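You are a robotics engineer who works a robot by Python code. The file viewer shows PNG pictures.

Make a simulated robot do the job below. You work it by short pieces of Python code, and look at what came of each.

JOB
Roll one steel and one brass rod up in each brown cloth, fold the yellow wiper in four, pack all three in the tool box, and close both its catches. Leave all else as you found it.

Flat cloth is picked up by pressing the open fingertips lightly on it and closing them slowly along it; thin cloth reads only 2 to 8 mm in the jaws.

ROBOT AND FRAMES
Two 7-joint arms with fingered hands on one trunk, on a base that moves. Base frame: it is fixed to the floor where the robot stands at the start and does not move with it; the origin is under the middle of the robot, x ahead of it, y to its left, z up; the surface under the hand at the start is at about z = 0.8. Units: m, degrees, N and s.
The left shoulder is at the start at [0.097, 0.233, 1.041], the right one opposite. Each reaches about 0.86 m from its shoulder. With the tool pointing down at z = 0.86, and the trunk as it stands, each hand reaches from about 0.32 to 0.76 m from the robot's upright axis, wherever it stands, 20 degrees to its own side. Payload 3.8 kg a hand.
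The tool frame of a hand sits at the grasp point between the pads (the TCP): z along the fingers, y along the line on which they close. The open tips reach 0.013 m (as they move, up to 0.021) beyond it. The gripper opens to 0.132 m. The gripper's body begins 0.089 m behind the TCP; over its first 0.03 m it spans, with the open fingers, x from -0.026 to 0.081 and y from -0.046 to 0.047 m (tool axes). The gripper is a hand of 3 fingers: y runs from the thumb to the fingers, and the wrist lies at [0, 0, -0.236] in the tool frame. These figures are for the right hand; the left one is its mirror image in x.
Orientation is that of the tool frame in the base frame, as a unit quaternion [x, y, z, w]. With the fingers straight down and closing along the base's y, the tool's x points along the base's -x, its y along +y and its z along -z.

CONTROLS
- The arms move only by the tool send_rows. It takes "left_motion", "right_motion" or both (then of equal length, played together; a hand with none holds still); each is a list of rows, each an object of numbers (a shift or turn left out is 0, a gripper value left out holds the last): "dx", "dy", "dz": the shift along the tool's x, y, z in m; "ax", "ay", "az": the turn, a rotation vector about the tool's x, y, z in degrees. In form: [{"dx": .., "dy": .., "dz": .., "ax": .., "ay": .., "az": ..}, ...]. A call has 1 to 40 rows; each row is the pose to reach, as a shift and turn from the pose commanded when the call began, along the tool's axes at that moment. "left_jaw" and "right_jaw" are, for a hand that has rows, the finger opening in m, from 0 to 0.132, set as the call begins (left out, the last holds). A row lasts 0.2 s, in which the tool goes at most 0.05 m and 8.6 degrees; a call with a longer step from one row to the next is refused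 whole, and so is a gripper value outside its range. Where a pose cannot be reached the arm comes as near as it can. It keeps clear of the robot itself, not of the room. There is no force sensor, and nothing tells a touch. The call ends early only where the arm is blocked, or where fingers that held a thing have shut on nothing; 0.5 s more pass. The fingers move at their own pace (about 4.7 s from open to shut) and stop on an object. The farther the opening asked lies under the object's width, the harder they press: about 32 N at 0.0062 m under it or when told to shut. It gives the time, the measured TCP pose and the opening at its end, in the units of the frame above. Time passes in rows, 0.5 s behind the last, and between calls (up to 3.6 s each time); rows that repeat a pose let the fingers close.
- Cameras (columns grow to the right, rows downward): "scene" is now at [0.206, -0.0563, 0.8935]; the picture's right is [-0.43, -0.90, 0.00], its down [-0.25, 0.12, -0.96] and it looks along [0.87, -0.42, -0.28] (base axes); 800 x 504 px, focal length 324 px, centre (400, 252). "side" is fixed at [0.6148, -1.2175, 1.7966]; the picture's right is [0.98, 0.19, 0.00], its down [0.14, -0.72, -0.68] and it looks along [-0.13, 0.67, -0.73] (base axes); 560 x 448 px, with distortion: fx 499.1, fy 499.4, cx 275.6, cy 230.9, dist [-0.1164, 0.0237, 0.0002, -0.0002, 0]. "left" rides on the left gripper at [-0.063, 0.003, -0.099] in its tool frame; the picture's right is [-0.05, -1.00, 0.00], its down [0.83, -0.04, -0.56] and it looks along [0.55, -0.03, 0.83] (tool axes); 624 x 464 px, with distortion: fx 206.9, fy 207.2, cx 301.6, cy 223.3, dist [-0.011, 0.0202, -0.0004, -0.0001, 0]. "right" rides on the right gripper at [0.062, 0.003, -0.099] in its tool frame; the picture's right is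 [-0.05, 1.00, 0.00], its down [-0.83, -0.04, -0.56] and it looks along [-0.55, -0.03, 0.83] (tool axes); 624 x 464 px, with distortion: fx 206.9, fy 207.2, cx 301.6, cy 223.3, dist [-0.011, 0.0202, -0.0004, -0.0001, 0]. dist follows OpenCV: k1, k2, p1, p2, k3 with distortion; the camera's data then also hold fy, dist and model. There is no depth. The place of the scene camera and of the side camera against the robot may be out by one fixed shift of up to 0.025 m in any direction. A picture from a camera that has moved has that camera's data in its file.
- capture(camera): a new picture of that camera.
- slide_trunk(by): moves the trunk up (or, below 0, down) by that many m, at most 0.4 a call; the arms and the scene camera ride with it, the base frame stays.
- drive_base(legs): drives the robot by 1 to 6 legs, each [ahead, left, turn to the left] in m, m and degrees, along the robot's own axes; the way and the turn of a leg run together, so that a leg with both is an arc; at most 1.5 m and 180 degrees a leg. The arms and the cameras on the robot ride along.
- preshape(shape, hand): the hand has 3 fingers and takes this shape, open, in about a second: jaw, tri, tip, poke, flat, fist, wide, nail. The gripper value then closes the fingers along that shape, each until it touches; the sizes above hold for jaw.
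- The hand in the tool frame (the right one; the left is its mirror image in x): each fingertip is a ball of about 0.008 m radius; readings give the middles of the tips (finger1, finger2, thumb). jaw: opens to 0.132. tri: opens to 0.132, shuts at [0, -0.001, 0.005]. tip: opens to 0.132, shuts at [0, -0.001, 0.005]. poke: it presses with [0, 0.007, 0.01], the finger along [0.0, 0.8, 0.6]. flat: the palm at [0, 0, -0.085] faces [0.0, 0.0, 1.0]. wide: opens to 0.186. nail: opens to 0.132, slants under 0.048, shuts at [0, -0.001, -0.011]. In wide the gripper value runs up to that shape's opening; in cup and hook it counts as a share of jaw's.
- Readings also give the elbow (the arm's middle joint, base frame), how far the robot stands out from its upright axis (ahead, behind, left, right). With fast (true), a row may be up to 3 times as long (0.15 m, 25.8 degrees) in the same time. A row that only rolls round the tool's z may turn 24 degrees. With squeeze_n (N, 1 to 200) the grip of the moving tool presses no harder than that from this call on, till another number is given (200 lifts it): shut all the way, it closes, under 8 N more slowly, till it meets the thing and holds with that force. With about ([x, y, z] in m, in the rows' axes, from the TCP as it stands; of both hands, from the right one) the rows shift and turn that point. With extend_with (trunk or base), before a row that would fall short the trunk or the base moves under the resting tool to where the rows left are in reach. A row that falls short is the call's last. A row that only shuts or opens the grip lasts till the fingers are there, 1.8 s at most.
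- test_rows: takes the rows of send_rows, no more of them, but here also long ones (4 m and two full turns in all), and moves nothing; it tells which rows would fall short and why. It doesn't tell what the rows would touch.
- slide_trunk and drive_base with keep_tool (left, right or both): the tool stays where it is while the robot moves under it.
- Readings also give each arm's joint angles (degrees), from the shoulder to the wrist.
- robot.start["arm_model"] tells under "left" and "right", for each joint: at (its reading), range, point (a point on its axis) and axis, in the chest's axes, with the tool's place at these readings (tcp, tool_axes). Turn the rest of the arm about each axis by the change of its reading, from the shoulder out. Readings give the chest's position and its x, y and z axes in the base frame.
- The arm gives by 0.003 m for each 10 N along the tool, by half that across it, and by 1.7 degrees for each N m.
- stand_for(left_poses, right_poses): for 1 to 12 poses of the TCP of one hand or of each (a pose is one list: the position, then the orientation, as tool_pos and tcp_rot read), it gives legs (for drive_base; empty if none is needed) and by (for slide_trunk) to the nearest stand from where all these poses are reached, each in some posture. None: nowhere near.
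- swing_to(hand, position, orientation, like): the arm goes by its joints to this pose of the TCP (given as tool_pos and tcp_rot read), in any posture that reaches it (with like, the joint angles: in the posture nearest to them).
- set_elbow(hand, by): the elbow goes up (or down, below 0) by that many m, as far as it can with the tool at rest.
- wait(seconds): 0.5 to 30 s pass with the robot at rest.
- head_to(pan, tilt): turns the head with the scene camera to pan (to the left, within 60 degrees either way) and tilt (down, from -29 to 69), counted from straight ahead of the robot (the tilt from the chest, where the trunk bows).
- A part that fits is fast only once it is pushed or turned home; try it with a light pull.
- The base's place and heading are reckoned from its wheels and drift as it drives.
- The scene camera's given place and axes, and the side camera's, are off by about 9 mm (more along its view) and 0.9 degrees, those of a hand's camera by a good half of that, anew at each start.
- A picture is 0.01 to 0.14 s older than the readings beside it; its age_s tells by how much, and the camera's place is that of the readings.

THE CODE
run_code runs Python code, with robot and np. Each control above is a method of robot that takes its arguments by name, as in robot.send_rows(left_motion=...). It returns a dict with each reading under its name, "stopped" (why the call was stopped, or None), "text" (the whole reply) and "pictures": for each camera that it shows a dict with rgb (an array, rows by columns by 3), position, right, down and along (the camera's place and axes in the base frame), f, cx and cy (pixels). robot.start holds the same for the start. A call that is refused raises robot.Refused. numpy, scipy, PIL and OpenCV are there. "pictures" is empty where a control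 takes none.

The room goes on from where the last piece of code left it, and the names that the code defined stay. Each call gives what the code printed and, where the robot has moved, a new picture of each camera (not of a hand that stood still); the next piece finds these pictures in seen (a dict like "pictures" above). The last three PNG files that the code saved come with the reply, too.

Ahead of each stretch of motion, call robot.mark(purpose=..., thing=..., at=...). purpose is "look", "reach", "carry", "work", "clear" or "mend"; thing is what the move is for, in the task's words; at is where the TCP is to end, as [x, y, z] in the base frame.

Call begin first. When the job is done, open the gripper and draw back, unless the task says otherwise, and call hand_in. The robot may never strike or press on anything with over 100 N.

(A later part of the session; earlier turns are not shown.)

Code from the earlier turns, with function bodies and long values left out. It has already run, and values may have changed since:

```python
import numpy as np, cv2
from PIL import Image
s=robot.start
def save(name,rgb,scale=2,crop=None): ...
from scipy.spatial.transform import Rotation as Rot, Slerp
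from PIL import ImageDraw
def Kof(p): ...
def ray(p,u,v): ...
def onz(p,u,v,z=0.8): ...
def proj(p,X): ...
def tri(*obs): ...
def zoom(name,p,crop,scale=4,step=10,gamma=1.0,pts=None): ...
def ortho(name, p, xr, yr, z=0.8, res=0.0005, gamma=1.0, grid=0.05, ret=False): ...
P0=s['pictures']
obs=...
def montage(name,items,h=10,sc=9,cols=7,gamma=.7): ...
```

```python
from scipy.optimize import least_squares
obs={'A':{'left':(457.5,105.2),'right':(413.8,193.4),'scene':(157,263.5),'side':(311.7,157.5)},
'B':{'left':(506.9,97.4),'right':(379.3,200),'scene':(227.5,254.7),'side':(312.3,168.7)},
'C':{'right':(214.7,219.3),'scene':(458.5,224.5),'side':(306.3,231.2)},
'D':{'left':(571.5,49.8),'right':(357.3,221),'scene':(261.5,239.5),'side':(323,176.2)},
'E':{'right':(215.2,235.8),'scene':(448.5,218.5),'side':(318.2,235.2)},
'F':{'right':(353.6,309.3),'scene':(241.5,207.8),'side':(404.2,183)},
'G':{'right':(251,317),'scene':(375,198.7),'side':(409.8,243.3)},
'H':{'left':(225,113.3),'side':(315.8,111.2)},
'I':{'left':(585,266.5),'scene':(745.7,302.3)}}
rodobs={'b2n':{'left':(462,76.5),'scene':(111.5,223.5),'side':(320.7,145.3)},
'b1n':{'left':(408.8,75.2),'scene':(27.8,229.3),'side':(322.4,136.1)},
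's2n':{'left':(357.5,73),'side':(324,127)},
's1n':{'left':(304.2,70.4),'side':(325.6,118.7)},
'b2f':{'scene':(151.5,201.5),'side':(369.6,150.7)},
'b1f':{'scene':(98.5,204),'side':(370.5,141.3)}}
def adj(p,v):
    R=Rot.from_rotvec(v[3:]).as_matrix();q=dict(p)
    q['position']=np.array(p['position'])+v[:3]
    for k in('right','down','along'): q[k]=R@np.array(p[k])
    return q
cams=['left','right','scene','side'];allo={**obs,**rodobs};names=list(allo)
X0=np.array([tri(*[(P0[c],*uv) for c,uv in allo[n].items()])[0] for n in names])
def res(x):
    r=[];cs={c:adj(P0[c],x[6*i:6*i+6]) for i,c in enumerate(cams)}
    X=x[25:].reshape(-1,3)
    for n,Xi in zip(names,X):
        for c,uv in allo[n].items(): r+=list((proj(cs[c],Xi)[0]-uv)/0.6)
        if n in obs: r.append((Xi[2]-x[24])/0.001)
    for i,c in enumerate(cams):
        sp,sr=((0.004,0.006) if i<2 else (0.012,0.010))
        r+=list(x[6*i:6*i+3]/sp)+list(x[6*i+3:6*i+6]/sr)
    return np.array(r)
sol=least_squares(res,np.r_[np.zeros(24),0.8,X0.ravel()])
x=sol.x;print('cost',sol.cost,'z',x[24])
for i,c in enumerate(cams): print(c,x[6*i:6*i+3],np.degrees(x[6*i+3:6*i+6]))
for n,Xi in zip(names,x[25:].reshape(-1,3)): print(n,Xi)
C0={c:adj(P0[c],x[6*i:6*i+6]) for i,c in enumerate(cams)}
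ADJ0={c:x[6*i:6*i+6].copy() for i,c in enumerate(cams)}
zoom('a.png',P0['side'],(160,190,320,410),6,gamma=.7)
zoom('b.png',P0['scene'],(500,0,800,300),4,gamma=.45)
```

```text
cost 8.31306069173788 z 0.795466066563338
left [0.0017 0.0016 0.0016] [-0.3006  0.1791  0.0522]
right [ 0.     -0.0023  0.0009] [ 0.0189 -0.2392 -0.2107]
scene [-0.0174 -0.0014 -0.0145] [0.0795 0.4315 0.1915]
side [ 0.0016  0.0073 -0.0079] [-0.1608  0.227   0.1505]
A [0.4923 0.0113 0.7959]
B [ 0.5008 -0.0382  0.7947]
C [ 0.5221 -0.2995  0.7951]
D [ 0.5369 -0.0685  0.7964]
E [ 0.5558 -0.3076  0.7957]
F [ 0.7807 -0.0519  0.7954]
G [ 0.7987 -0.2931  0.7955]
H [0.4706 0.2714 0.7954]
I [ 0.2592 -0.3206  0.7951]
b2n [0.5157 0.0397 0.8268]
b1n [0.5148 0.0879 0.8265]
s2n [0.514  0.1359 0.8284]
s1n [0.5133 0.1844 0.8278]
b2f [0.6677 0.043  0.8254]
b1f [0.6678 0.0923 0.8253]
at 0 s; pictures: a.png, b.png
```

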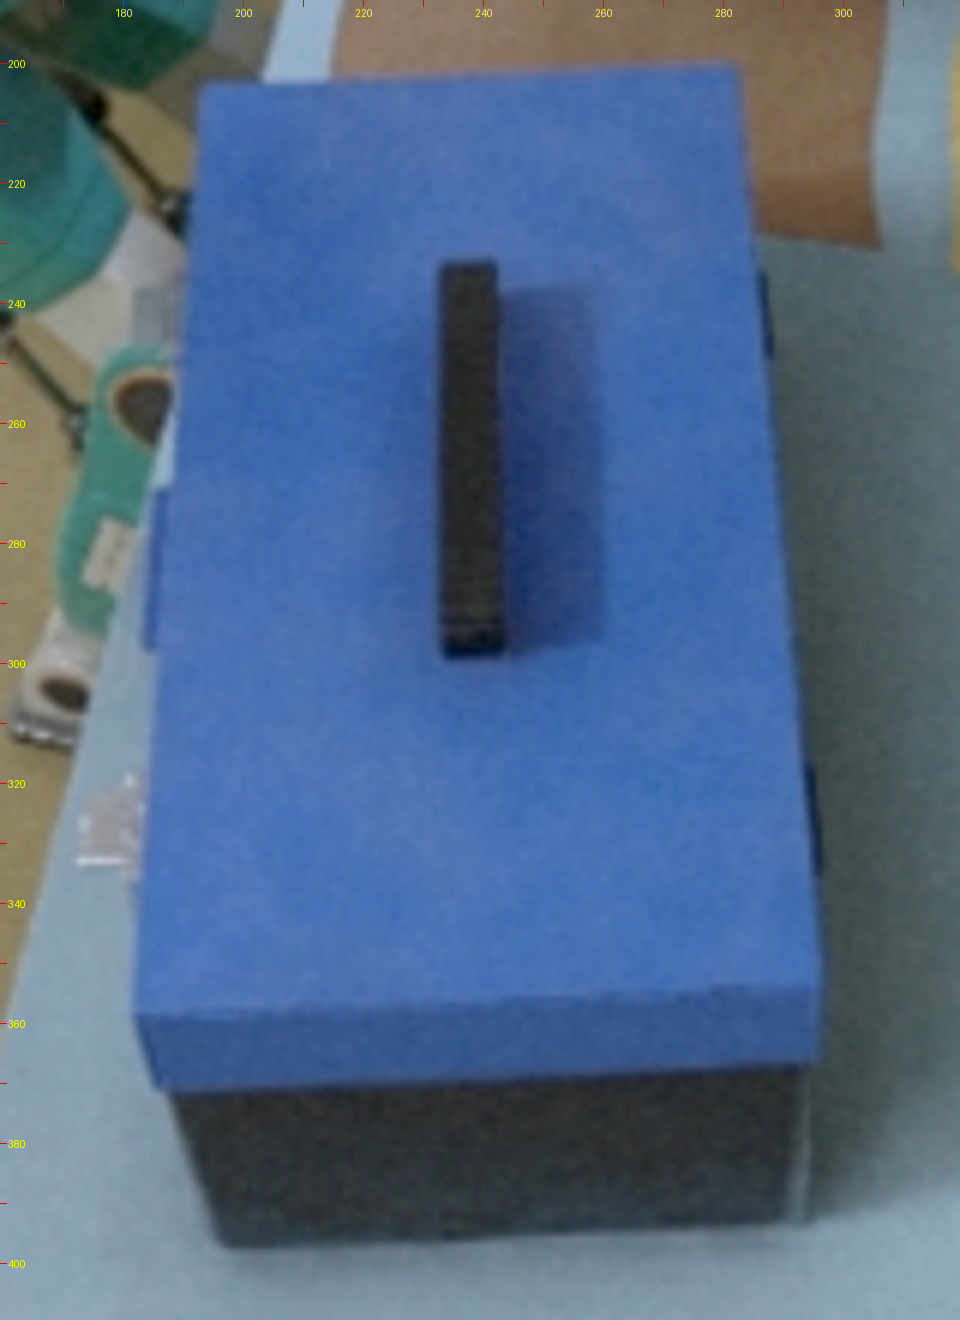

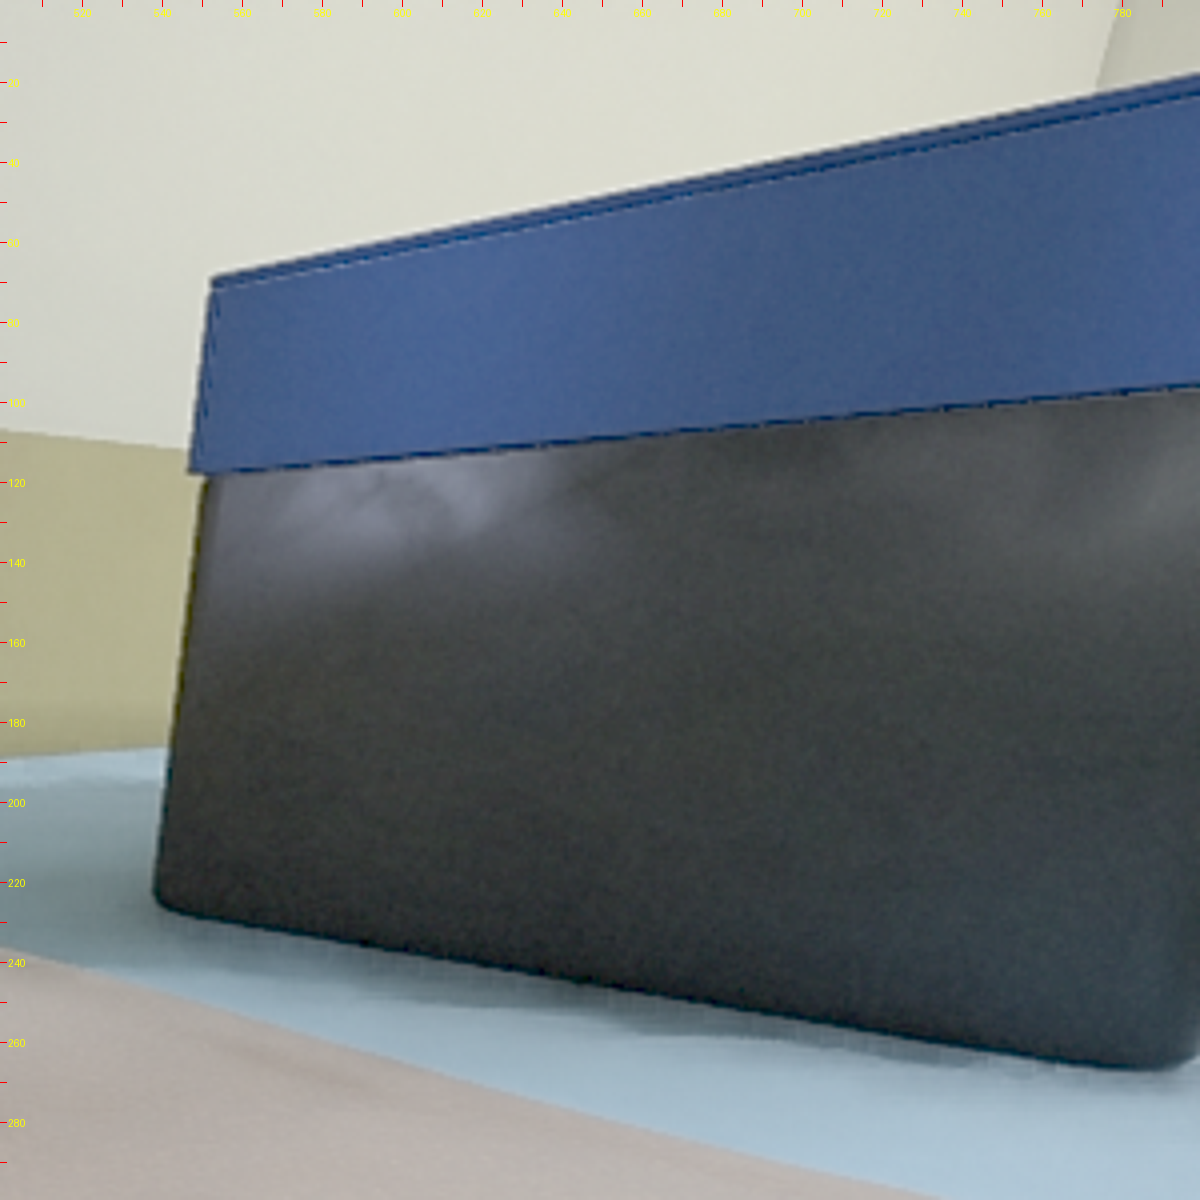

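```python
X,e=tri((C0['scene'],552.5,68.5),(C0['side'],282.5,200.3));print('lid top far-left',X,e)
zt=X[2]
for uv in [(282.5,200.3),(192.3,203.5),(181.8,358.8),(296.5,353.3)]: print(onz(C0['side'],*uv,zt))
print('base', onz(C0['side'],196,397.5,.795),onz(C0['side'],295,393.5,.795),onz(C0['scene'],538,226,.795),onz(C0['scene'],795,267,.795))
print('lid low', tri((C0['scene'],547,117.5),(C0['right'],79,244)))
print('table edge', [onz(C0['left'],*uv,.795) for uv in [(45,295),(420,284)]],[onz(C0['side'],*uv,.795) for uv in [(139,447),(203,203),(440,447),(394,58)]])
print('left cloth near',onz(C0['left'],257,274,.795),onz(C0['left'],398,270,.795),'right cloth near-left',onz(C0['side'],227.5,163,.795))
# rod diameters
for u0,u1,v in [(296.6,314.5,50),(352,369.5,55),(405,424.5,58),(457.5,479,60)]:
    a=ray(C0['left'],u0,v)[1];b=ray(C0['left'],u1,v)[1];m=onz(C0['left'],(u0+u1)/2,v,.8265)
    d=np.linalg.norm((m-C0['left']['position'])[1:]);a2=a[1:]/np.linalg.norm(a[1:]);b2=b[1:]/np.linalg.norm(b[1:])
    print('dia',d*np.arccos(a2@b2),m)
# arm model
AM=s['arm_model']
def fk(hand,q,chest_p,chest_R,allpts=False):
    m=AM[hand];R=np.eye(3);t=np.zeros(3);pts=[]
    for i in range(7):
        p=np.array(m['point'][i]);a=np.array(m['axis'][i]);a=a/np.linalg.norm(a)
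        pts.append(chest_p+chest_R@(R@p+t))
        Ri=Rot.from_rotvec(a*np.radians(q[i]-m['at'][i])).as_matrix()
        t=R@(p-Ri@p)+t;R=R@Ri
    P=chest_p+chest_R@(R@np.array(m['tcp'])+t);RR=chest_R@R@np.array(m['tool_axes']).T
    return (P,RR,np.array(pts)) if allpts else (P,RR)
def chest(r): return np.array(r['chest position']),np.array(r['chest axes']).T
print(fk('left',s['left_joint angles'],*chest(s),True))
print([a for a in dir(robot) if not a.startswith('_')])
```

```text
lid top far-left [ 0.4678 -0.3707  0.968 ] [0.0003, 0.0003]
[ 0.468  -0.3703  0.968 ]
[ 0.2604 -0.4199  0.968 ]
[ 0.3619 -0.813   0.968 ]
[ 0.5656 -0.762   0.968 ]
base [ 0.3652 -0.8103  0.795 ] [ 0.5673 -0.7618  0.795 ] [ 0.4713 -0.383   0.795 ] [ 0.2723 -0.4436  0.795 ]
lid low (array([ 0.4673, -0.3715,  0.9194]), [0.0002, 0.0002])
table edge [array([0.1331, 0.6584, 0.795 ]), array([ 0.1945, -0.0618,  0.795 ])] [array([ 0.2835, -0.9342,  0.795 ]), array([ 0.2151, -0.2458,  0.795 ]), array([ 0.8695, -0.8244,  0.795 ]), array([0.7342, 0.717 , 0.795 ])]
left cloth near [0.2072 0.2522 0.795 ] [ 0.2305 -0.0067  0.795 ] right cloth near-left [ 0.239  -0.0604  0.795 ]
dia 0.015558078186669723 [0.5274 0.1841 0.8265]
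dia 0.015012771538324747 [0.5267 0.1354 0.8265]
dia 0.015741733266287684 [0.5268 0.0872 0.8265]
dia 0.015691666753215424 [0.527  0.0399 0.8265]
(array([0.4384, 0.1814, 0.961 ]), array([[-1.    , -0.0024, -0.0013],
       [-0.0024,  1.    , -0.0001],
       [ 0.0013, -0.0001, -1.    ]]), array([[0.0672, 0.1736, 1.0211],
       [0.0969, 0.2326, 1.0412],
       [0.1559, 0.3034, 1.0704],
       [0.3135, 0.4485, 1.1473],
       [0.3706, 0.3702, 1.1713],
       [0.4388, 0.1815, 1.1974],
       [0.4387, 0.1814, 1.1423]]))
['Refused', 'start']
at 0 s; pictures: none, as the robot has not moved
```

```python
def Rtool(yaw,tilt=0,lean=0):
    """z down; yaw: heading of tool y (deg, 90 = +Y, 180 = -X). tilt: about tool x. lean: about tool y"""
    a=np.radians(yaw);y=np.array([np.cos(a),np.sin(a),0]);z=np.array([0,0,-1.]);x=np.cross(y,z)
    R=np.stack([x,y,z],1)
    return R@Rot.from_euler('x',tilt,degrees=True).as_matrix()@Rot.from_euler('y',lean,degrees=True).as_matrix()
def pose(p,R): return list(map(float,p))+list(map(float,Rot.from_matrix(R).as_quat()))
print(Rtool(184,30))
L=[pose([.225,.215,.81],Rtool(184)),pose([.455,.23,.81],Rtool(184)),pose([.591,.186,.835],Rtool(91)),pose([.26,-.10,.81],Rtool(184)),pose([.49,-.08,.81],Rtool(184)),pose([.33,.13,.81],Rtool(184)),pose([.35,-.18,.81],Rtool(184))]
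Rr=[pose([.245,.035,.81],Rtool(184)),pose([.47,.05,.81],Rtool(184)),pose([.591,.09,.835],Rtool(91)),pose([.275,-.275,.81],Rtool(184)),pose([.50,-.26,.81],Rtool(184)),pose([.33,.13,.81],Rtool(184)),pose([.35,-.18,.81],Rtool(184))]
for l,r_ in [(L,Rr),(L[:5],Rr[:5]),(L[:2]+L[3:5],Rr[:2]+Rr[3:5])]:
    o=robot.stand_for(left_poses=l,right_poses=r_);print(o['text'])
# window sill
wn=np.array([1,0.088,0]);wn/=np.linalg.norm(wn);wp=np.array([0.8695,-0.8244,0.795])
def onplane(p,u,v,n,pt):
    o,r=ray(p,u,v);return o+r*((pt-o)@n)/(r@n)
for uv in [(428,147),(425,133),(397,3),(432,150),(440,148)]: print(uv,onplane(C0['side'],*uv,wn,wp),onplane(C0['side'],*uv,wn,wp-wn*0.05))
zoom('a.png',P0['side'],(360,0,560,220),5,gamma=.9)
```

```text
[[ 0.0698 -0.8639  0.4988]
 [-0.9976 -0.0604  0.0349]
 [ 0.     -0.5    -0.866 ]]
legs: None
by: None
legs: None
by: None
legs: [[-0.075, 0.0, 0.0]]
by: -0.1
(428, 147) [ 0.8083 -0.1293  0.9937] [ 0.7748 -0.3183  1.1327]
(425, 133) [ 0.8026 -0.0639  0.9903] [ 0.77   -0.2643  1.1299]
(397, 3) [0.7193 0.8821 0.9571] [0.7013 0.5163 1.1025]
(432, 150) [ 0.8122 -0.1729  1.0181] [ 0.7779 -0.3543  1.1529]
(440, 148) [ 0.8175 -0.2339  1.072 ] [ 0.7824 -0.4046  1.1973]
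at 0 s; pictures: scene, side, a.png
```

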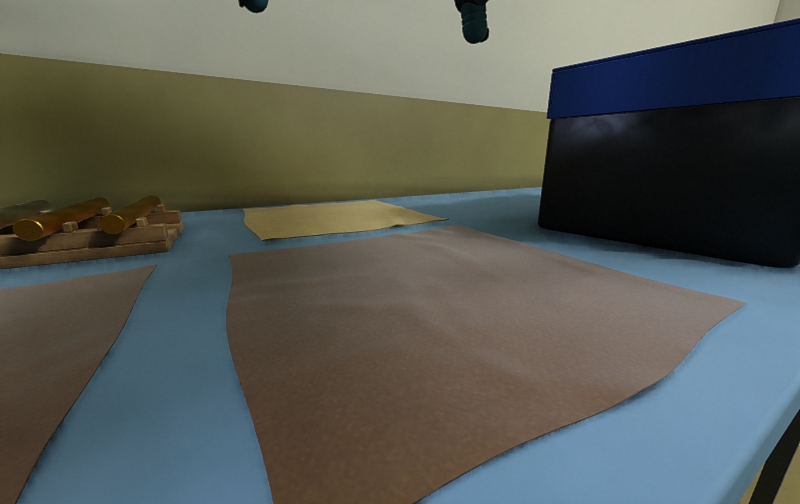

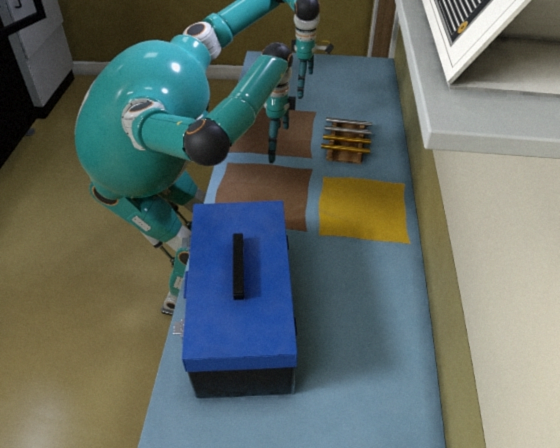

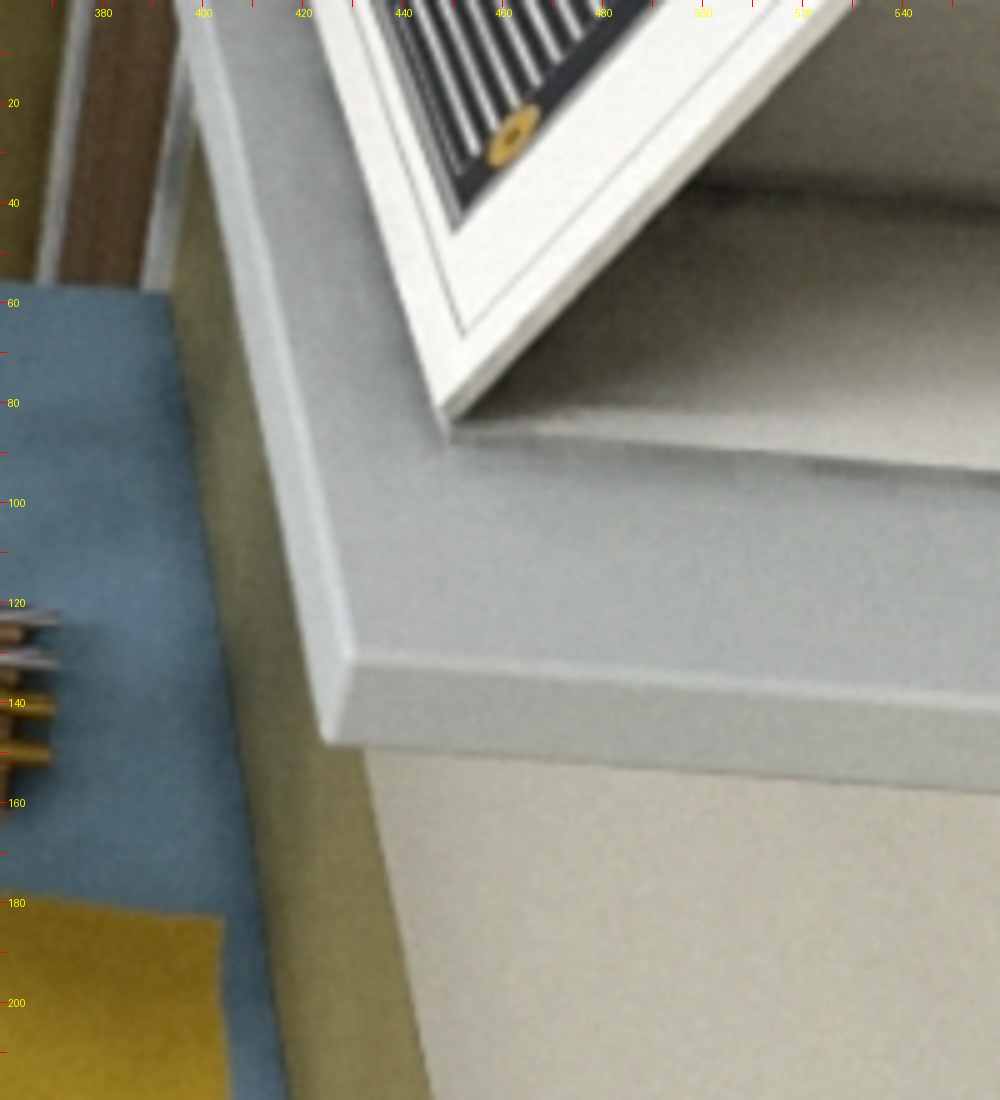

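```python
def meas(r,h): return np.array(r[h+'_tool_pos'],float),Rot.from_quat(r[h+'_tcp_rot']).as_matrix()
def tipsW(r,h):
    p,R=meas(r,h);return p+np.array(r[h+'_fingertips'])@R.T
def tipview(name,p,r,h,crop,scale=4,gamma=.55):
    zoom(name,p,crop,scale,gamma=gamma)
    im=Image.open(name);d=ImageDraw.Draw(im)
    for c in tipsW(r,h):
        o=np.array(p['position']);n=c-o;D=np.linalg.norm(n);n/=D
        a=np.cross(n,[1,0,0.1]);a/=np.linalg.norm(a);b=np.cross(n,a)
        ring=np.array([c+0.008*(np.cos(t)*a+np.sin(t)*b) for t in np.linspace(0,2*np.pi,30)])
        uv=(proj(p,ring)-np.array(crop[:2])+.5)*scale
        d.line([tuple(x) for x in uv],fill=(255,0,255))
    im.save(name)
tipview('a.png',P0['left'],s,'left',(120,160,480,290))
tipview('b.png',P0['right'],s,'right',(130,150,490,280))
CMD={h:meas(s,h) for h in('left','right')};LAST=s
def sync(r,hands=('left','right')):
    for h in hands: CMD[h]=meas(r,h)
def dense(start,wps,blend=0.03,n=400):
    """polyline through waypoints with rounded corners; returns positions, rotations and a length parameter"""
    Ps=[np.array(start[0],float)]+[np.array(w[0],float) for w in wps];Rs=[start[1]]
    for w in wps: Rs.append(w[1] if w[1] is not None else Rs[-1])
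    Rr=Rot.from_matrix(np.array(Rs))
    seg=[max(np.linalg.norm(Ps[i+1]-Ps[i]),np.degrees((Rr[i].inv()*Rr[i+1]).magnitude())*0.005,1e-5) for i in range(len(Ps)-1)]
    cum=np.r_[0,np.cumsum(seg)];t=np.linspace(0,cum[-1],n)
    Q=Rr.as_quat()
    for i in range(1,len(Q)):
        if Q[i]@Q[i-1]<0: Q[i]*=-1
    P=np.stack([np.interp(t,cum,np.array(Ps)[:,k]) for k in range(3)],1)
    q=Slerp(cum,Rr)(np.clip(t,0,cum[-1])).as_quat()
    for i in range(1,n):
        if q[i]@q[i-1]<0:q[i]*=-1
    w=int(min(blend/(cum[-1]/n),n//3))
    if w>1 and len(wps)>1:
        def sm(A):
            B=np.r_[2*A[0]-A[w:0:-1],A,2*A[-1]-A[-2:-w-2:-1]];k=np.hanning(2*w+1);k/=k.sum()
            return np.stack([np.convolve(B[:,j],k,'valid') for j in range(A.shape[1])],1)
        P=sm(P);q=sm(q)
    return P,Rot.from_quat(q),cum[-1]
def profile(N,e0=0.25,e1=0.35):
    tt=np.linspace(0,1,2001);v=np.minimum(1,np.minimum(tt/e0+.08,(1-tt)/e1+.05));c=np.cumsum(v);c=(c-c[0])/(c[-1]-c[0])
    return np.interp(np.arange(1,N+1)/N,tt,c)
def sample(D,f):
    P,R,_=D;idx=np.clip(f*(len(P)-1),0,len(P)-1);g=np.arange(len(P))
    return [(p,r) for p,r in zip(np.stack([np.interp(idx,g,P[:,k]) for k in range(3)],1),Slerp(g,R)(idx).as_matrix())]
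def rows_of(h,poses,start=None):
    p0,R0=start or CMD[h];rows=[]
    for p,R in poses:
        d=R0.T@(p-p0);a=np.degrees(Rot.from_matrix(R0.T@R).as_rotvec())
        rows.append(dict(dx=float(d[0]),dy=float(d[1]),dz=float(d[2]),ax=float(a[0]),ay=float(a[1]),az=float(a[2])))
    return rows
def plan(left=None,right=None,v=0.035,N=None,blend=0.03,e0=.25,e1=.35):
    Ds={h:dense(CMD[h],w,blend) for h,w in(('left',left),('right',right)) if w}
    n=N or 2
    while True:
        f=profile(n,e0,e1);out={h:sample(D,f) for h,D in Ds.items()};ok=True
        for h,ps in out.items():
            pr=[CMD[h]]+ps
            for a,b in zip(pr[:-1],pr[1:]):
                if np.linalg.norm(b[0]-a[0])>min(v,.049) or np.degrees(Rot.from_matrix(a[1].T@b[1]).magnitude())>8.3: ok=False
        if ok: return out
        n+=1
def report(r,hands=('left','right')):
    for h in hands:
        p,R=meas(r,h)
        print(h,'at',p,'err mm',np.round((p-CMD[h][0])*1000,1),'rot err',np.round(np.degrees(Rot.from_matrix(R@CMD[h][1].T).as_rotvec()),1),'w',r[h+'_width'],'q',r[h+'_joint angles'])
    print('t',r['time_s'],'stopped',r['stopped'],'chest',r['chest position'])
LOG=[]
def play(out,lj=None,rj=None,hold=0,quiet=False,**kw):
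    global LAST
    for h in out: out[h]=list(out[h])+[out[h][-1]]*hold
    n=len(next(iter(out.values())))
    for i in range(0,n,40):
        a={h+'_motion':rows_of(h,ps[i:i+40]) for h,ps in out.items()}
        if i==0:
            if lj is not None:a['left_jaw']=lj
            if rj is not None:a['right_jaw']=rj
        r=robot.send_rows(**a,**kw);LAST=r;LOG.append(r)
        for h,ps in out.items(): CMD[h]=ps[i:i+40][-1]
        if r['stopped']:
            print('STOPPED',r['text']);report(r,list(out));sync(r,list(out));return r
    if not quiet: report(r,list(out))
    return r
def go(left=None,right=None,lj=None,rj=None,v=0.035,N=None,blend=0.03,hold=0,e0=.25,e1=.35,quiet=False,**kw):
    return play(plan(left,right,v,N,blend,e0,e1),lj,rj,hold,quiet,**kw)
def test(left=None,right=None):
    a={}
    for h,w in(('left',left),('right',right)):
        if w: a[h+'_motion']=rows_of(h,[(np.array(p,float),R) for p,R in w])
    return robot.test_rows(**a)['text']
ZT=0.7945
print(test(left=[([.589,.186,.88],Rtool(91.2)),([.589,.186,.835],Rtool(91.2)),([.589,.186,.88],Rtool(91.2)),([.40,.137,.86],Rtool(184)),([.37,.137,.815],Rtool(184))],
 right=[([.592,.041,.88],Rtool(91.2)),([.592,.041,.835],Rtool(91.2)),([.592,.041,.88],Rtool(91.2)),([.42,-.17,.86],Rtool(184.7)),([.40,-.17,.815],Rtool(184.7))]))
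print(test(right=[([.59,.1375,.88],Rtool(91.2)),([.59,.1375,.835],Rtool(91.2))]))
```

```text
every row is in reach
left fingertips at the last pose, as now bent (base frame): [[0.295, 0.144, 0.81], [0.297, 0.12, 0.81], [0.445, 0.142, 0.811]]
right fingertips at the last pose, as now bent (base frame): [[0.327, -0.188, 0.81], [0.325, -0.164, 0.81], [0.475, -0.164, 0.811]]
every row is in reach
right fingertips at the last pose, as now bent (base frame): [[0.576, 0.211, 0.831], [0.6, 0.212, 0.831], [0.591, 0.063, 0.831]]
at 0 s; pictures: scene, side, a.png, b.png
```

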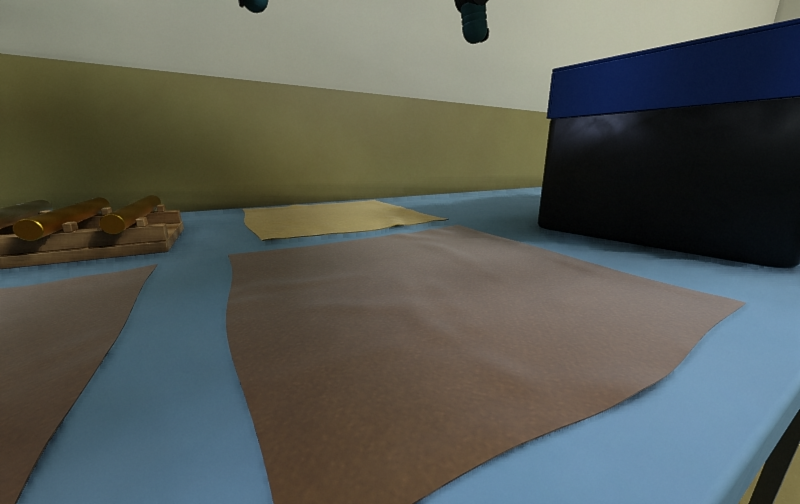

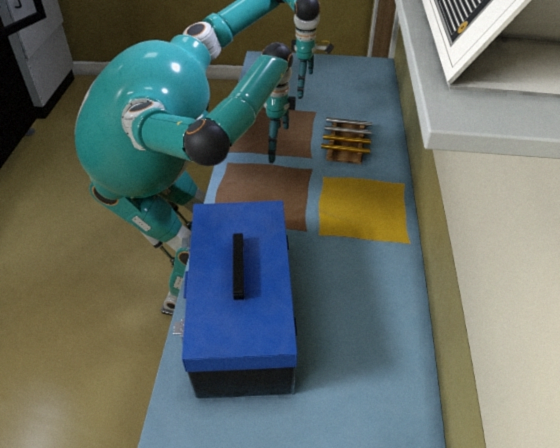

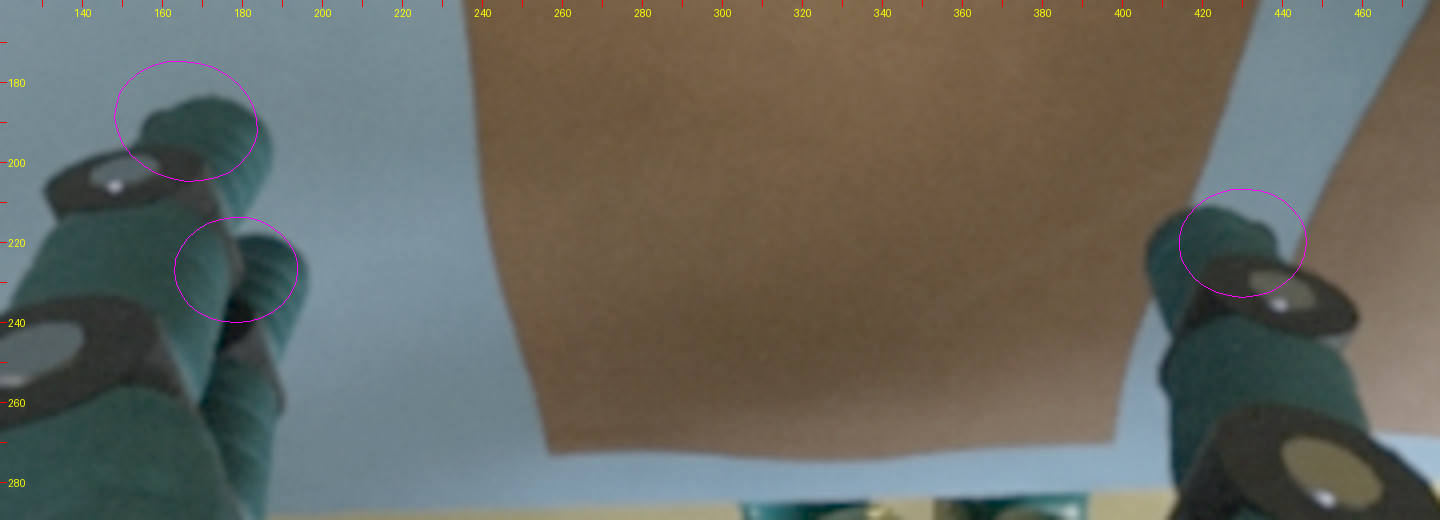

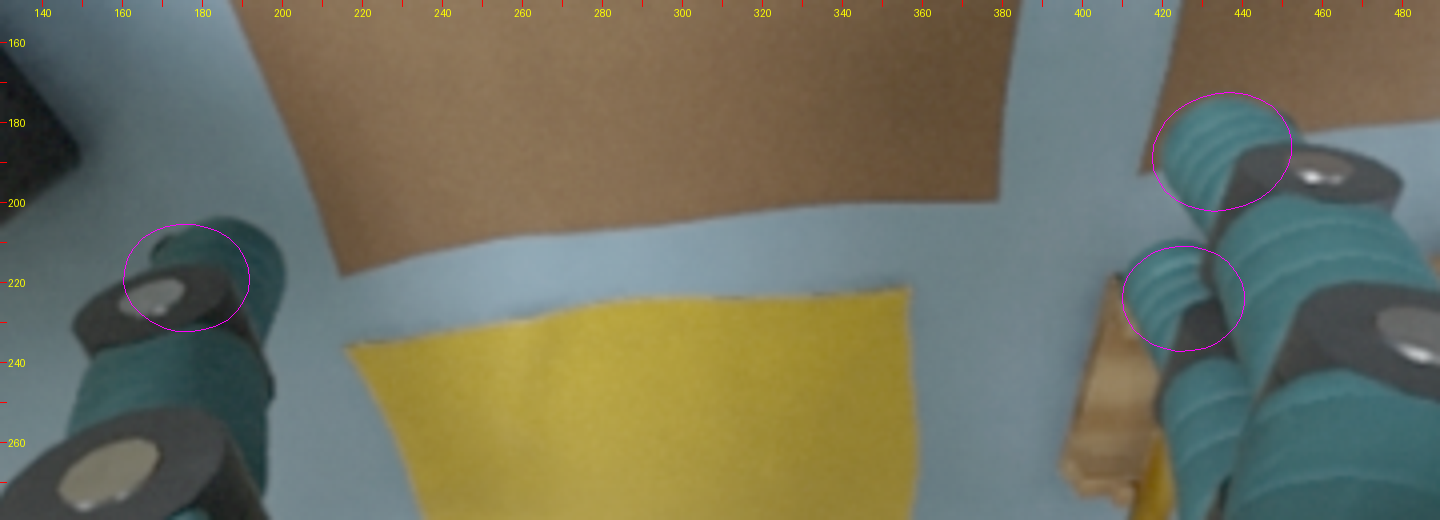

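```python
robot.mark(purpose='reach',thing='steel rod and brass rod',at=[0.589,0.186,0.875])
r=go(left=[([.575,.186,.915],Rtool(91.2)),([.589,.186,.875],Rtool(91.2))],right=[([.57,.015,.92],Rtool(91.2)),([.592,.041,.875],Rtool(91.2))],lj=0.032,rj=0.032,N=15)
print(r['text'])
```

```text
left at [0.5888 0.1862 0.8753] err mm [-0.2  0.2  0.3] rot err [-0.1  0.1 -0.1] w 0.0316 q [122.0, 62.5, -79.4, 84.3, -79.2, 91.4, -39.8]
right at [0.5923 0.0408 0.875 ] err mm [ 0.3 -0.2  0. ] rot err [-0.   0.2  0.1] w 0.0307 q [130.7, 27.5, -83.1, 58.0, 103.0, -90.8, -32.7]
t 3.5 stopped None chest [0.05, -0.0003, 1.0315]
time_s: 3.5
left_tool_pos: [0.5888, 0.1862, 0.8753]
left_tcp_rot: [-0.01, 1.0, -0.001, -0.001]
left_width: 0.0316
left_shape: jaw
left_fingertips: [[-0.0117, 0.0243, 0.0055], [0.0124, 0.0247, 0.0056], [0.0, -0.0257, 0.0042]]
left_joint angles: [122.0, 62.5, -79.4, 84.3, -79.2, 91.4, -39.8]
left_elbow: [0.3731, 0.3931, 1.099]
right_tool_pos: [0.5923, 0.0408, 0.875]
right_tcp_rot: [-0.011, 1.0, 0.0, -0.002]
right_width: 0.0307
right_shape: jaw
right_fingertips: [[0.0128, 0.0238, 0.0053], [-0.0119, 0.0236, 0.0049], [-0.0002, -0.0247, 0.004]]
right_joint angles: [130.7, 27.5, -83.1, 58.0, 103.0, -90.8, -32.7]
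right_elbow: [0.4132, -0.1981, 1.1011]
left joints allow a turn about the tool's z of: [130.0, -210.0]
right joints allow a turn about the tool's z of: [210.0, -140.0]
trunk travel left (down, up): [-0.332, 0.15]
robot x, y, heading: [0.0006, -0.0024, 0.0]
stands out: [0.68, 0.28, 0.46, 0.3]
chest position: [0.05, -0.0003, 1.0315]
chest axes: [[0.862, 0.0, -0.5069], [0.0, 1.0, 0.0], [0.5069, 0.0, 0.862]]
head pan, tilt: [-25.7, 16.2]
at 4 s; pictures: scene, right, left, side
```

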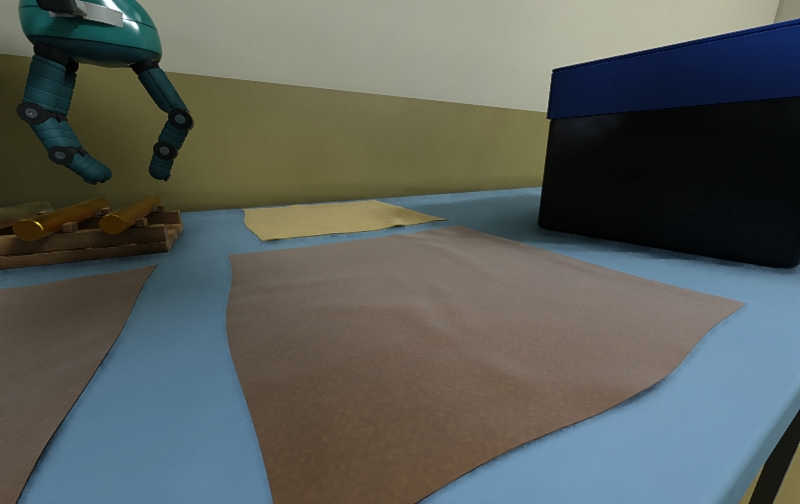

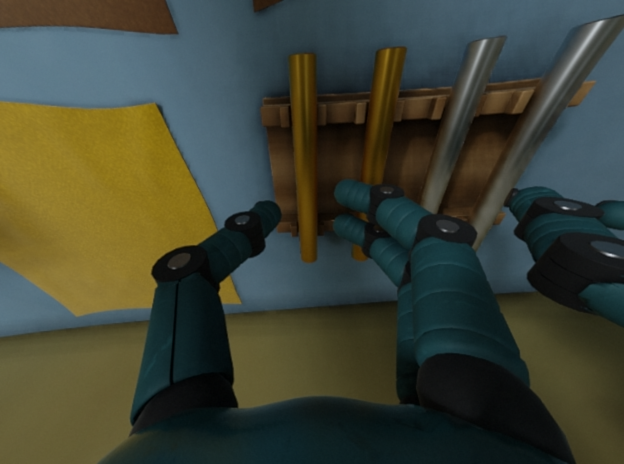

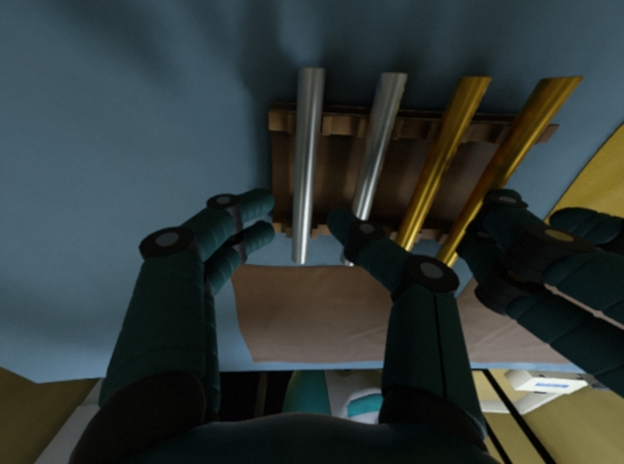

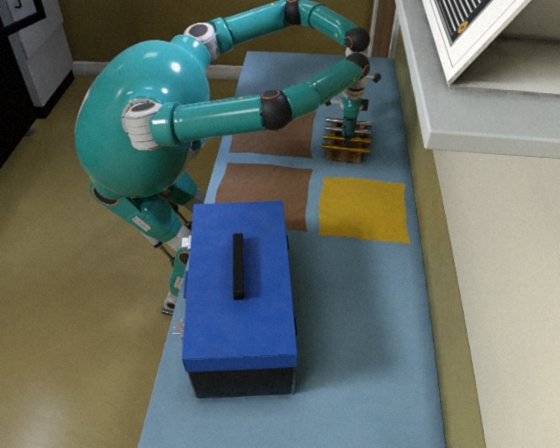

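```python
P1=dict(seen);r1=LAST
tipview('a.png',P1['left'],r1,'left',(200,50,600,290),3.5,gamma=.55)
tipview('b.png',P1['right'],r1,'right',(200,0,624,280),3.5,gamma=.65)
sc=adj(P1['scene'],ADJ0['scene'])
tipview('c.png',sc,r1,'right',(0,0,240,260),4.5,gamma=.55)
```

```text
at 4 s; pictures: a.png, b.png, c.png
```

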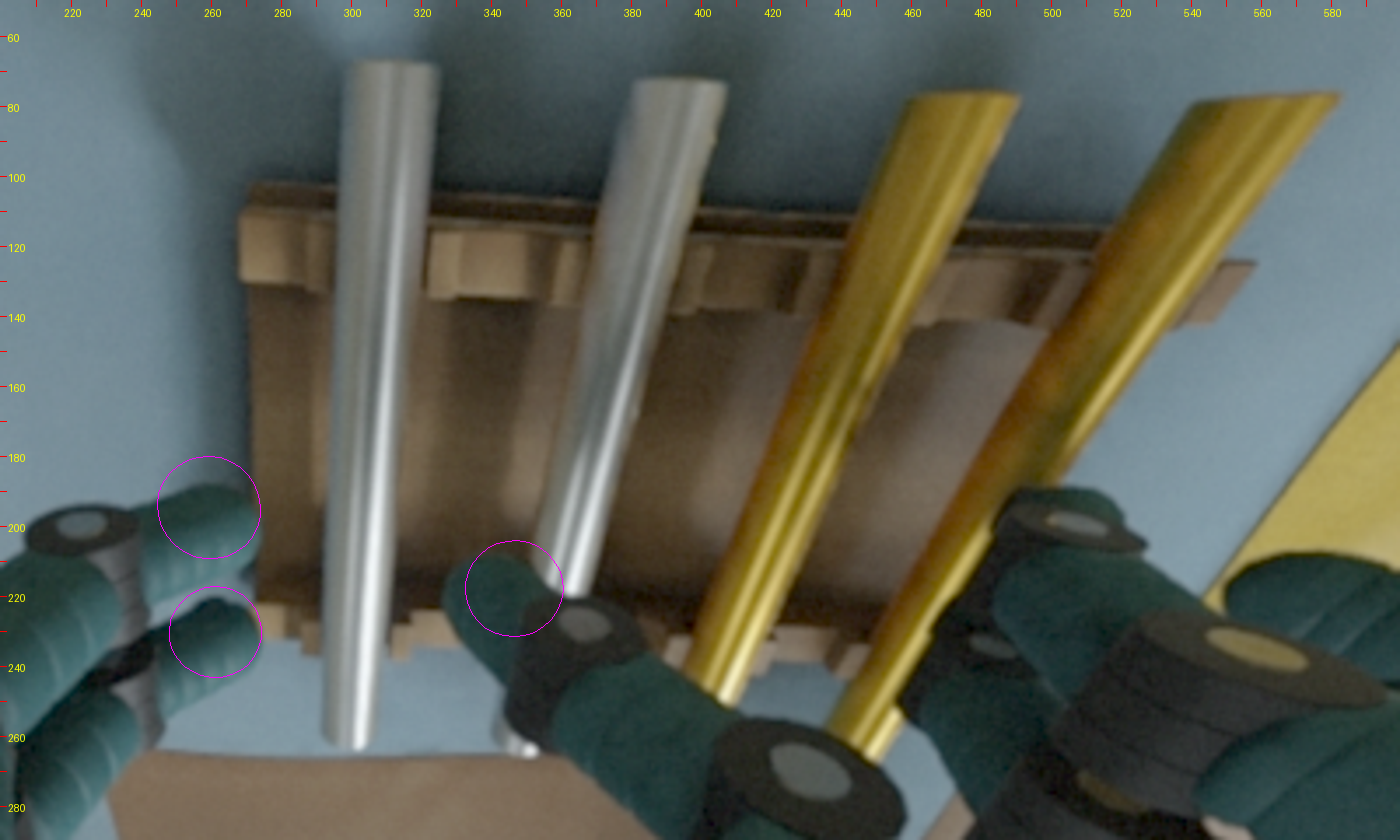

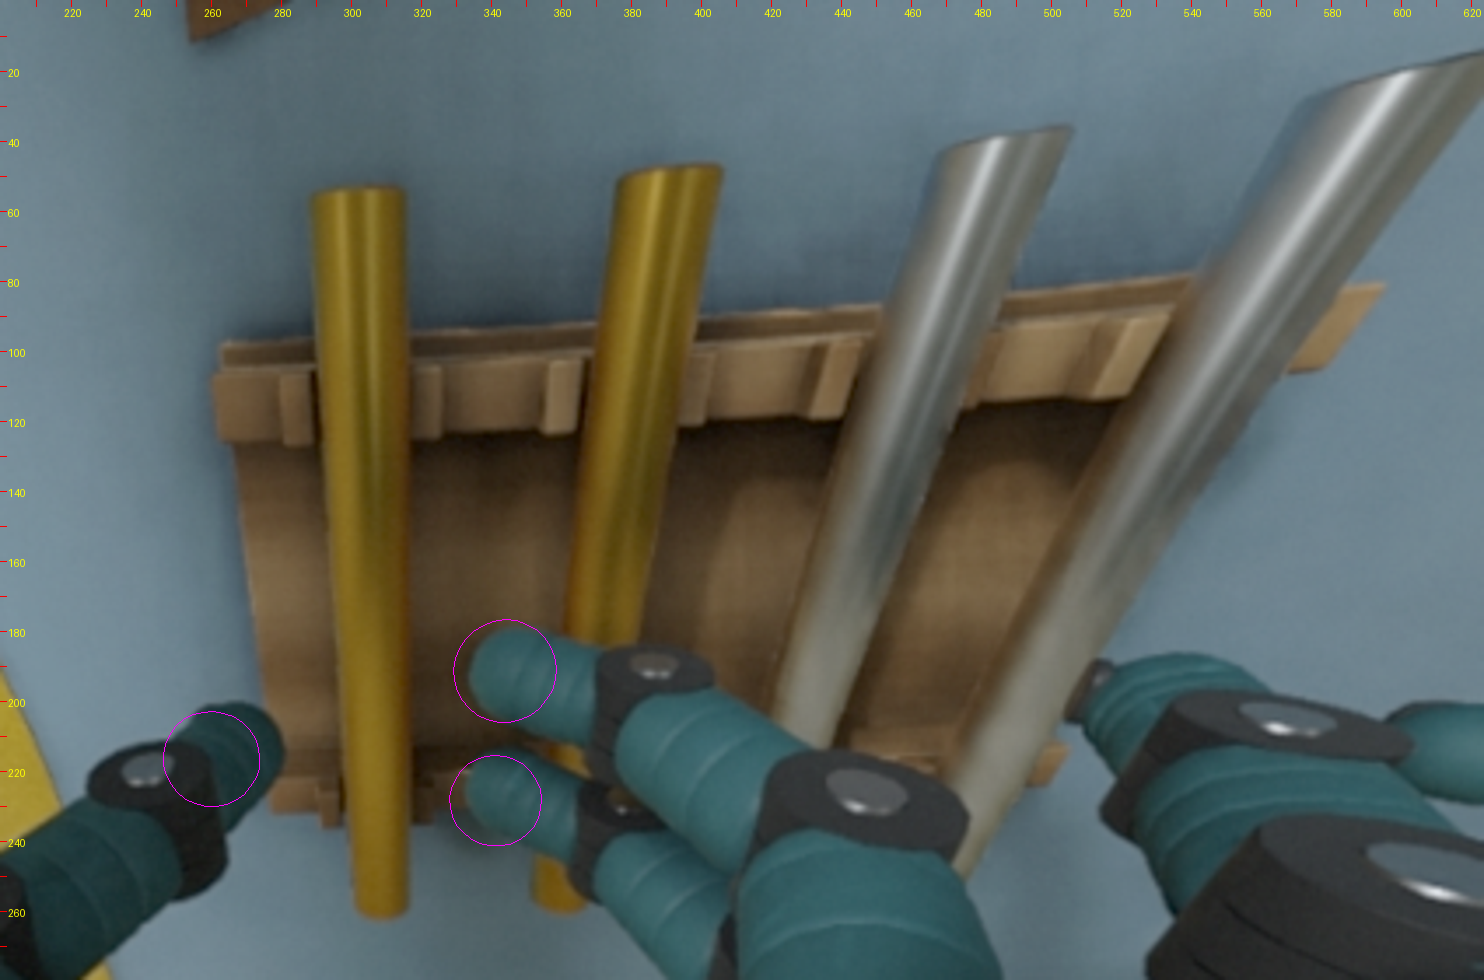

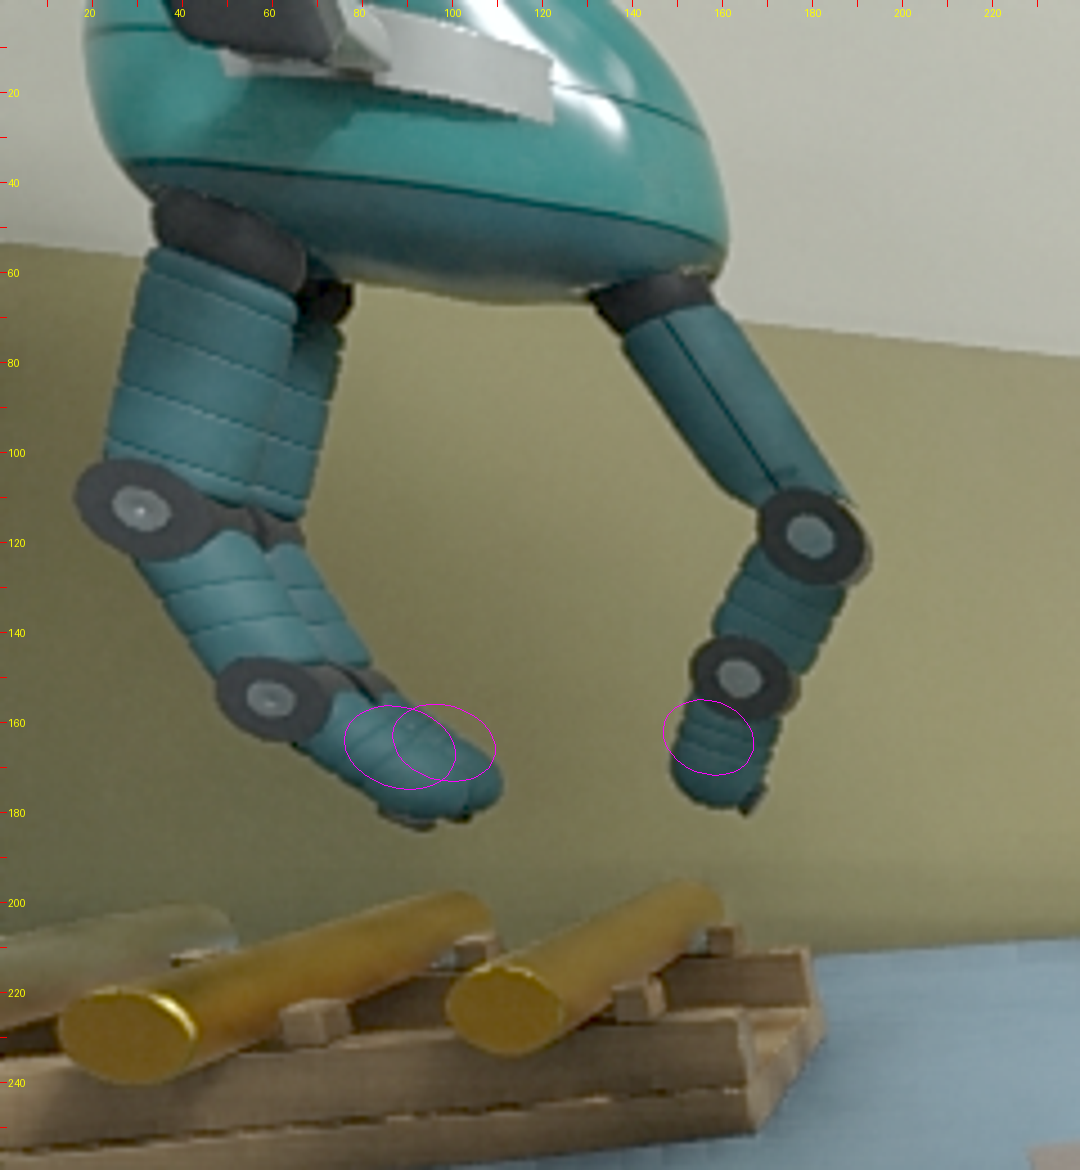

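```python
# views: (picture, reading, hand)
V={'L0':(P0['left'],s,'left'),'R0':(P0['right'],s,'right'),'L1':(P1['left'],r1,'left'),'R1':(P1['right'],r1,'right')}
tipobs={'L0':[(172.5,197),(184,230),(421,224.5)],'L1':[(260,201.5),(261,234),(340,221)],'R0':[(437.5,187),(424.5,222.5),(185,217.5)],'R1':[(347.5,192.5),(344,226),(266.5,213.5)]}
ren={'left':'L0','right':'R0','scene':'scene','side':'side'}
O={n:{ren[c]:uv for c,uv in o.items()} for n,o in allo.items()}
O['s1f']={'L1':(311.5,68.5),'side':(371.6,122.8)};O['s2f']={'L1':(394,73),'side':(371,131.3)}
O['b1f']['L1']=(474.8,77);O['b2f']['L1']=(561.5,77.5)
O['s1n']['L1']=(299.3,260.5);O['b2n']['R1']=(301.8,55.3);O['b1n']['R1']=(390.8,49.3);O['s2n']['R1']=(486.8,40)
O['b2f']['R1']=(308.2,257);O['b1f']['R1']=(359,255.5)
O['A']['R1']=(253.3,11.8);O['B']['R1']=(178.5,33.5);O['D']['R1']=(155.5,102.5);O['F']['R1']=(241.5,304)
O['H']['L1']=(229,264)
def handcam(p,rd,h,e,off=np.zeros(3)):
    tp,TR=meas(rd,h);q=dict(p);R=Rot.from_rotvec(TR@e[3:]).as_matrix()
    q['position']=np.array(p['position'])+TR@e[:3]+off
    for k in('right','down','along'): q[k]=R@np.array(p[k])
    return q
names=list(O);vk=list(V)
def cams_of(x):
    cs={k:handcam(*V[k],x[0:6] if V[k][2]=='left' else x[6:12],x[24+3*i:27+3*i]) for i,k in enumerate(vk)}
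    cs['scene']=adj(P0['scene'],x[12:18]);cs['side']=adj(P0['side'],x[18:24]);return cs
cs0=cams_of(np.zeros(40))
X0=np.array([tri(*[(cs0[c],*uv) for c,uv in O[n].items()])[0] for n in names])
def res(x,show=False):
    cs=cams_of(x);r=[];X=x[38:].reshape(-1,3)
    for n,Xi in zip(names,X):
        for c,uv in O[n].items():
            e=proj(cs[c],Xi)[0]-uv;r+=list(e/0.7)
            if show and np.linalg.norm(e)>1.5: print(n,c,e)
        r.append((Xi[2]-(x[36] if n in obs else x[37]))/0.0007)
    for i,k in enumerate(vk):
        T=tipsW(V[k][1],V[k][2])+x[24+3*i:27+3*i];e=proj(cs[k],T)-np.array(tipobs[k]);r+=list(e.ravel()/2.0)
        if show: print(k,np.round(e.ravel(),1))
        r+=list(x[24+3*i:27+3*i]/0.0025)
    r+=list((x[24:27]-x[30:33])/0.002)+list((x[27:30]-x[33:36])/0.002)
    T=tipsW(r1,'right')+x[33:36];e=proj(cs['scene'],T)-np.array([(92.5,171.5),(101.5,171.5),(159,170)]);r+=list(e.ravel()/1.5)
    if show: print('scene tips',e.ravel())
    for i in range(4):
        sp,sr=((0.004,0.006) if i<2 else (0.012,0.010));r+=list(x[6*i:6*i+3]/sp)+list(x[6*i+3:6*i+6]/sr)
    return np.array(r)
sol=least_squares(res,np.r_[np.zeros(36),0.8,.83,X0.ravel()]);x=sol.x;res(x,True)
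print('cost',sol.cost,'cloth z',x[36],'rod z',x[37])
for i,c in enumerate(cams): print(c,x[6*i:6*i+3],np.degrees(x[6*i+3:6*i+6]))
print(dict(zip(vk,x[24:36].reshape(4,3))))
PT=dict(zip(names,x[38:].reshape(-1,3)))
for n in names: print(n,PT[n])
HE={'left':x[0:6].copy(),'right':x[6:12].copy()};ADJ={'scene':x[12:18].copy(),'side':x[18:24].copy()};XBA=x.copy()
```

```text
L0 [-0.5 -0.4 -0.7  1.1 -0.2 -1.3]
R0 [-2.3 -0.4  1.4 -0.4 -0.3  0.2]
L1 [-0.2 -1.1  0.6 -0.5  2.   0.4]
R1 [-0.4 -2.   0.2  0.3 -0.7  1.4]
scene tips [-1.2548  0.6011 -0.8403 -0.8698  0.1812 -0.7351]
cost 30.718335871204076 cloth z 0.800079881586877 rod z 0.83099567396223
left [-0.006  -0.0001 -0.0041] [0.4818 0.166  0.1387]
right [ 0.002  -0.0026 -0.0031] [-0.0586 -0.4173  0.1228]
scene [-0.0156 -0.0008 -0.0104] [0.0296 0.3864 0.003 ]
side [ 0.0017  0.0135 -0.0066] [-0.2564  0.2908  0.091 ]
{'L0': array([-0.0028,  0.0006, -0.0004]), 'R0': array([ 0.0023, -0.0009,  0.0006]), 'L1': array([-0.0004,  0.0014,  0.0021]), 'R1': array([ 0.0015, -0.0016, -0.0016])}
A [0.4933 0.0104 0.8003]
B [ 0.5017 -0.0388  0.7993]
C [ 0.5225 -0.2995  0.7999]
D [ 0.5377 -0.0691  0.8006]
E [ 0.5561 -0.3077  0.8003]
F [ 0.7806 -0.0533  0.8002]
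G [ 0.7981 -0.2935  0.8002]
H [0.4728 0.2672 0.8001]
I [ 0.2601 -0.3197  0.7998]
b2n [0.5166 0.0388 0.8311]
b1n [0.5159 0.0868 0.831 ]
s2n [0.5153 0.1349 0.8317]
s1n [0.5145 0.183  0.8314]
b2f [0.6672 0.041  0.8302]
b1f [0.6667 0.0895 0.8304]
s1f [0.6651 0.186  0.8311]
s2f [0.6662 0.1378 0.8312]
at 4 s; pictures: none, as the robot has not moved
```

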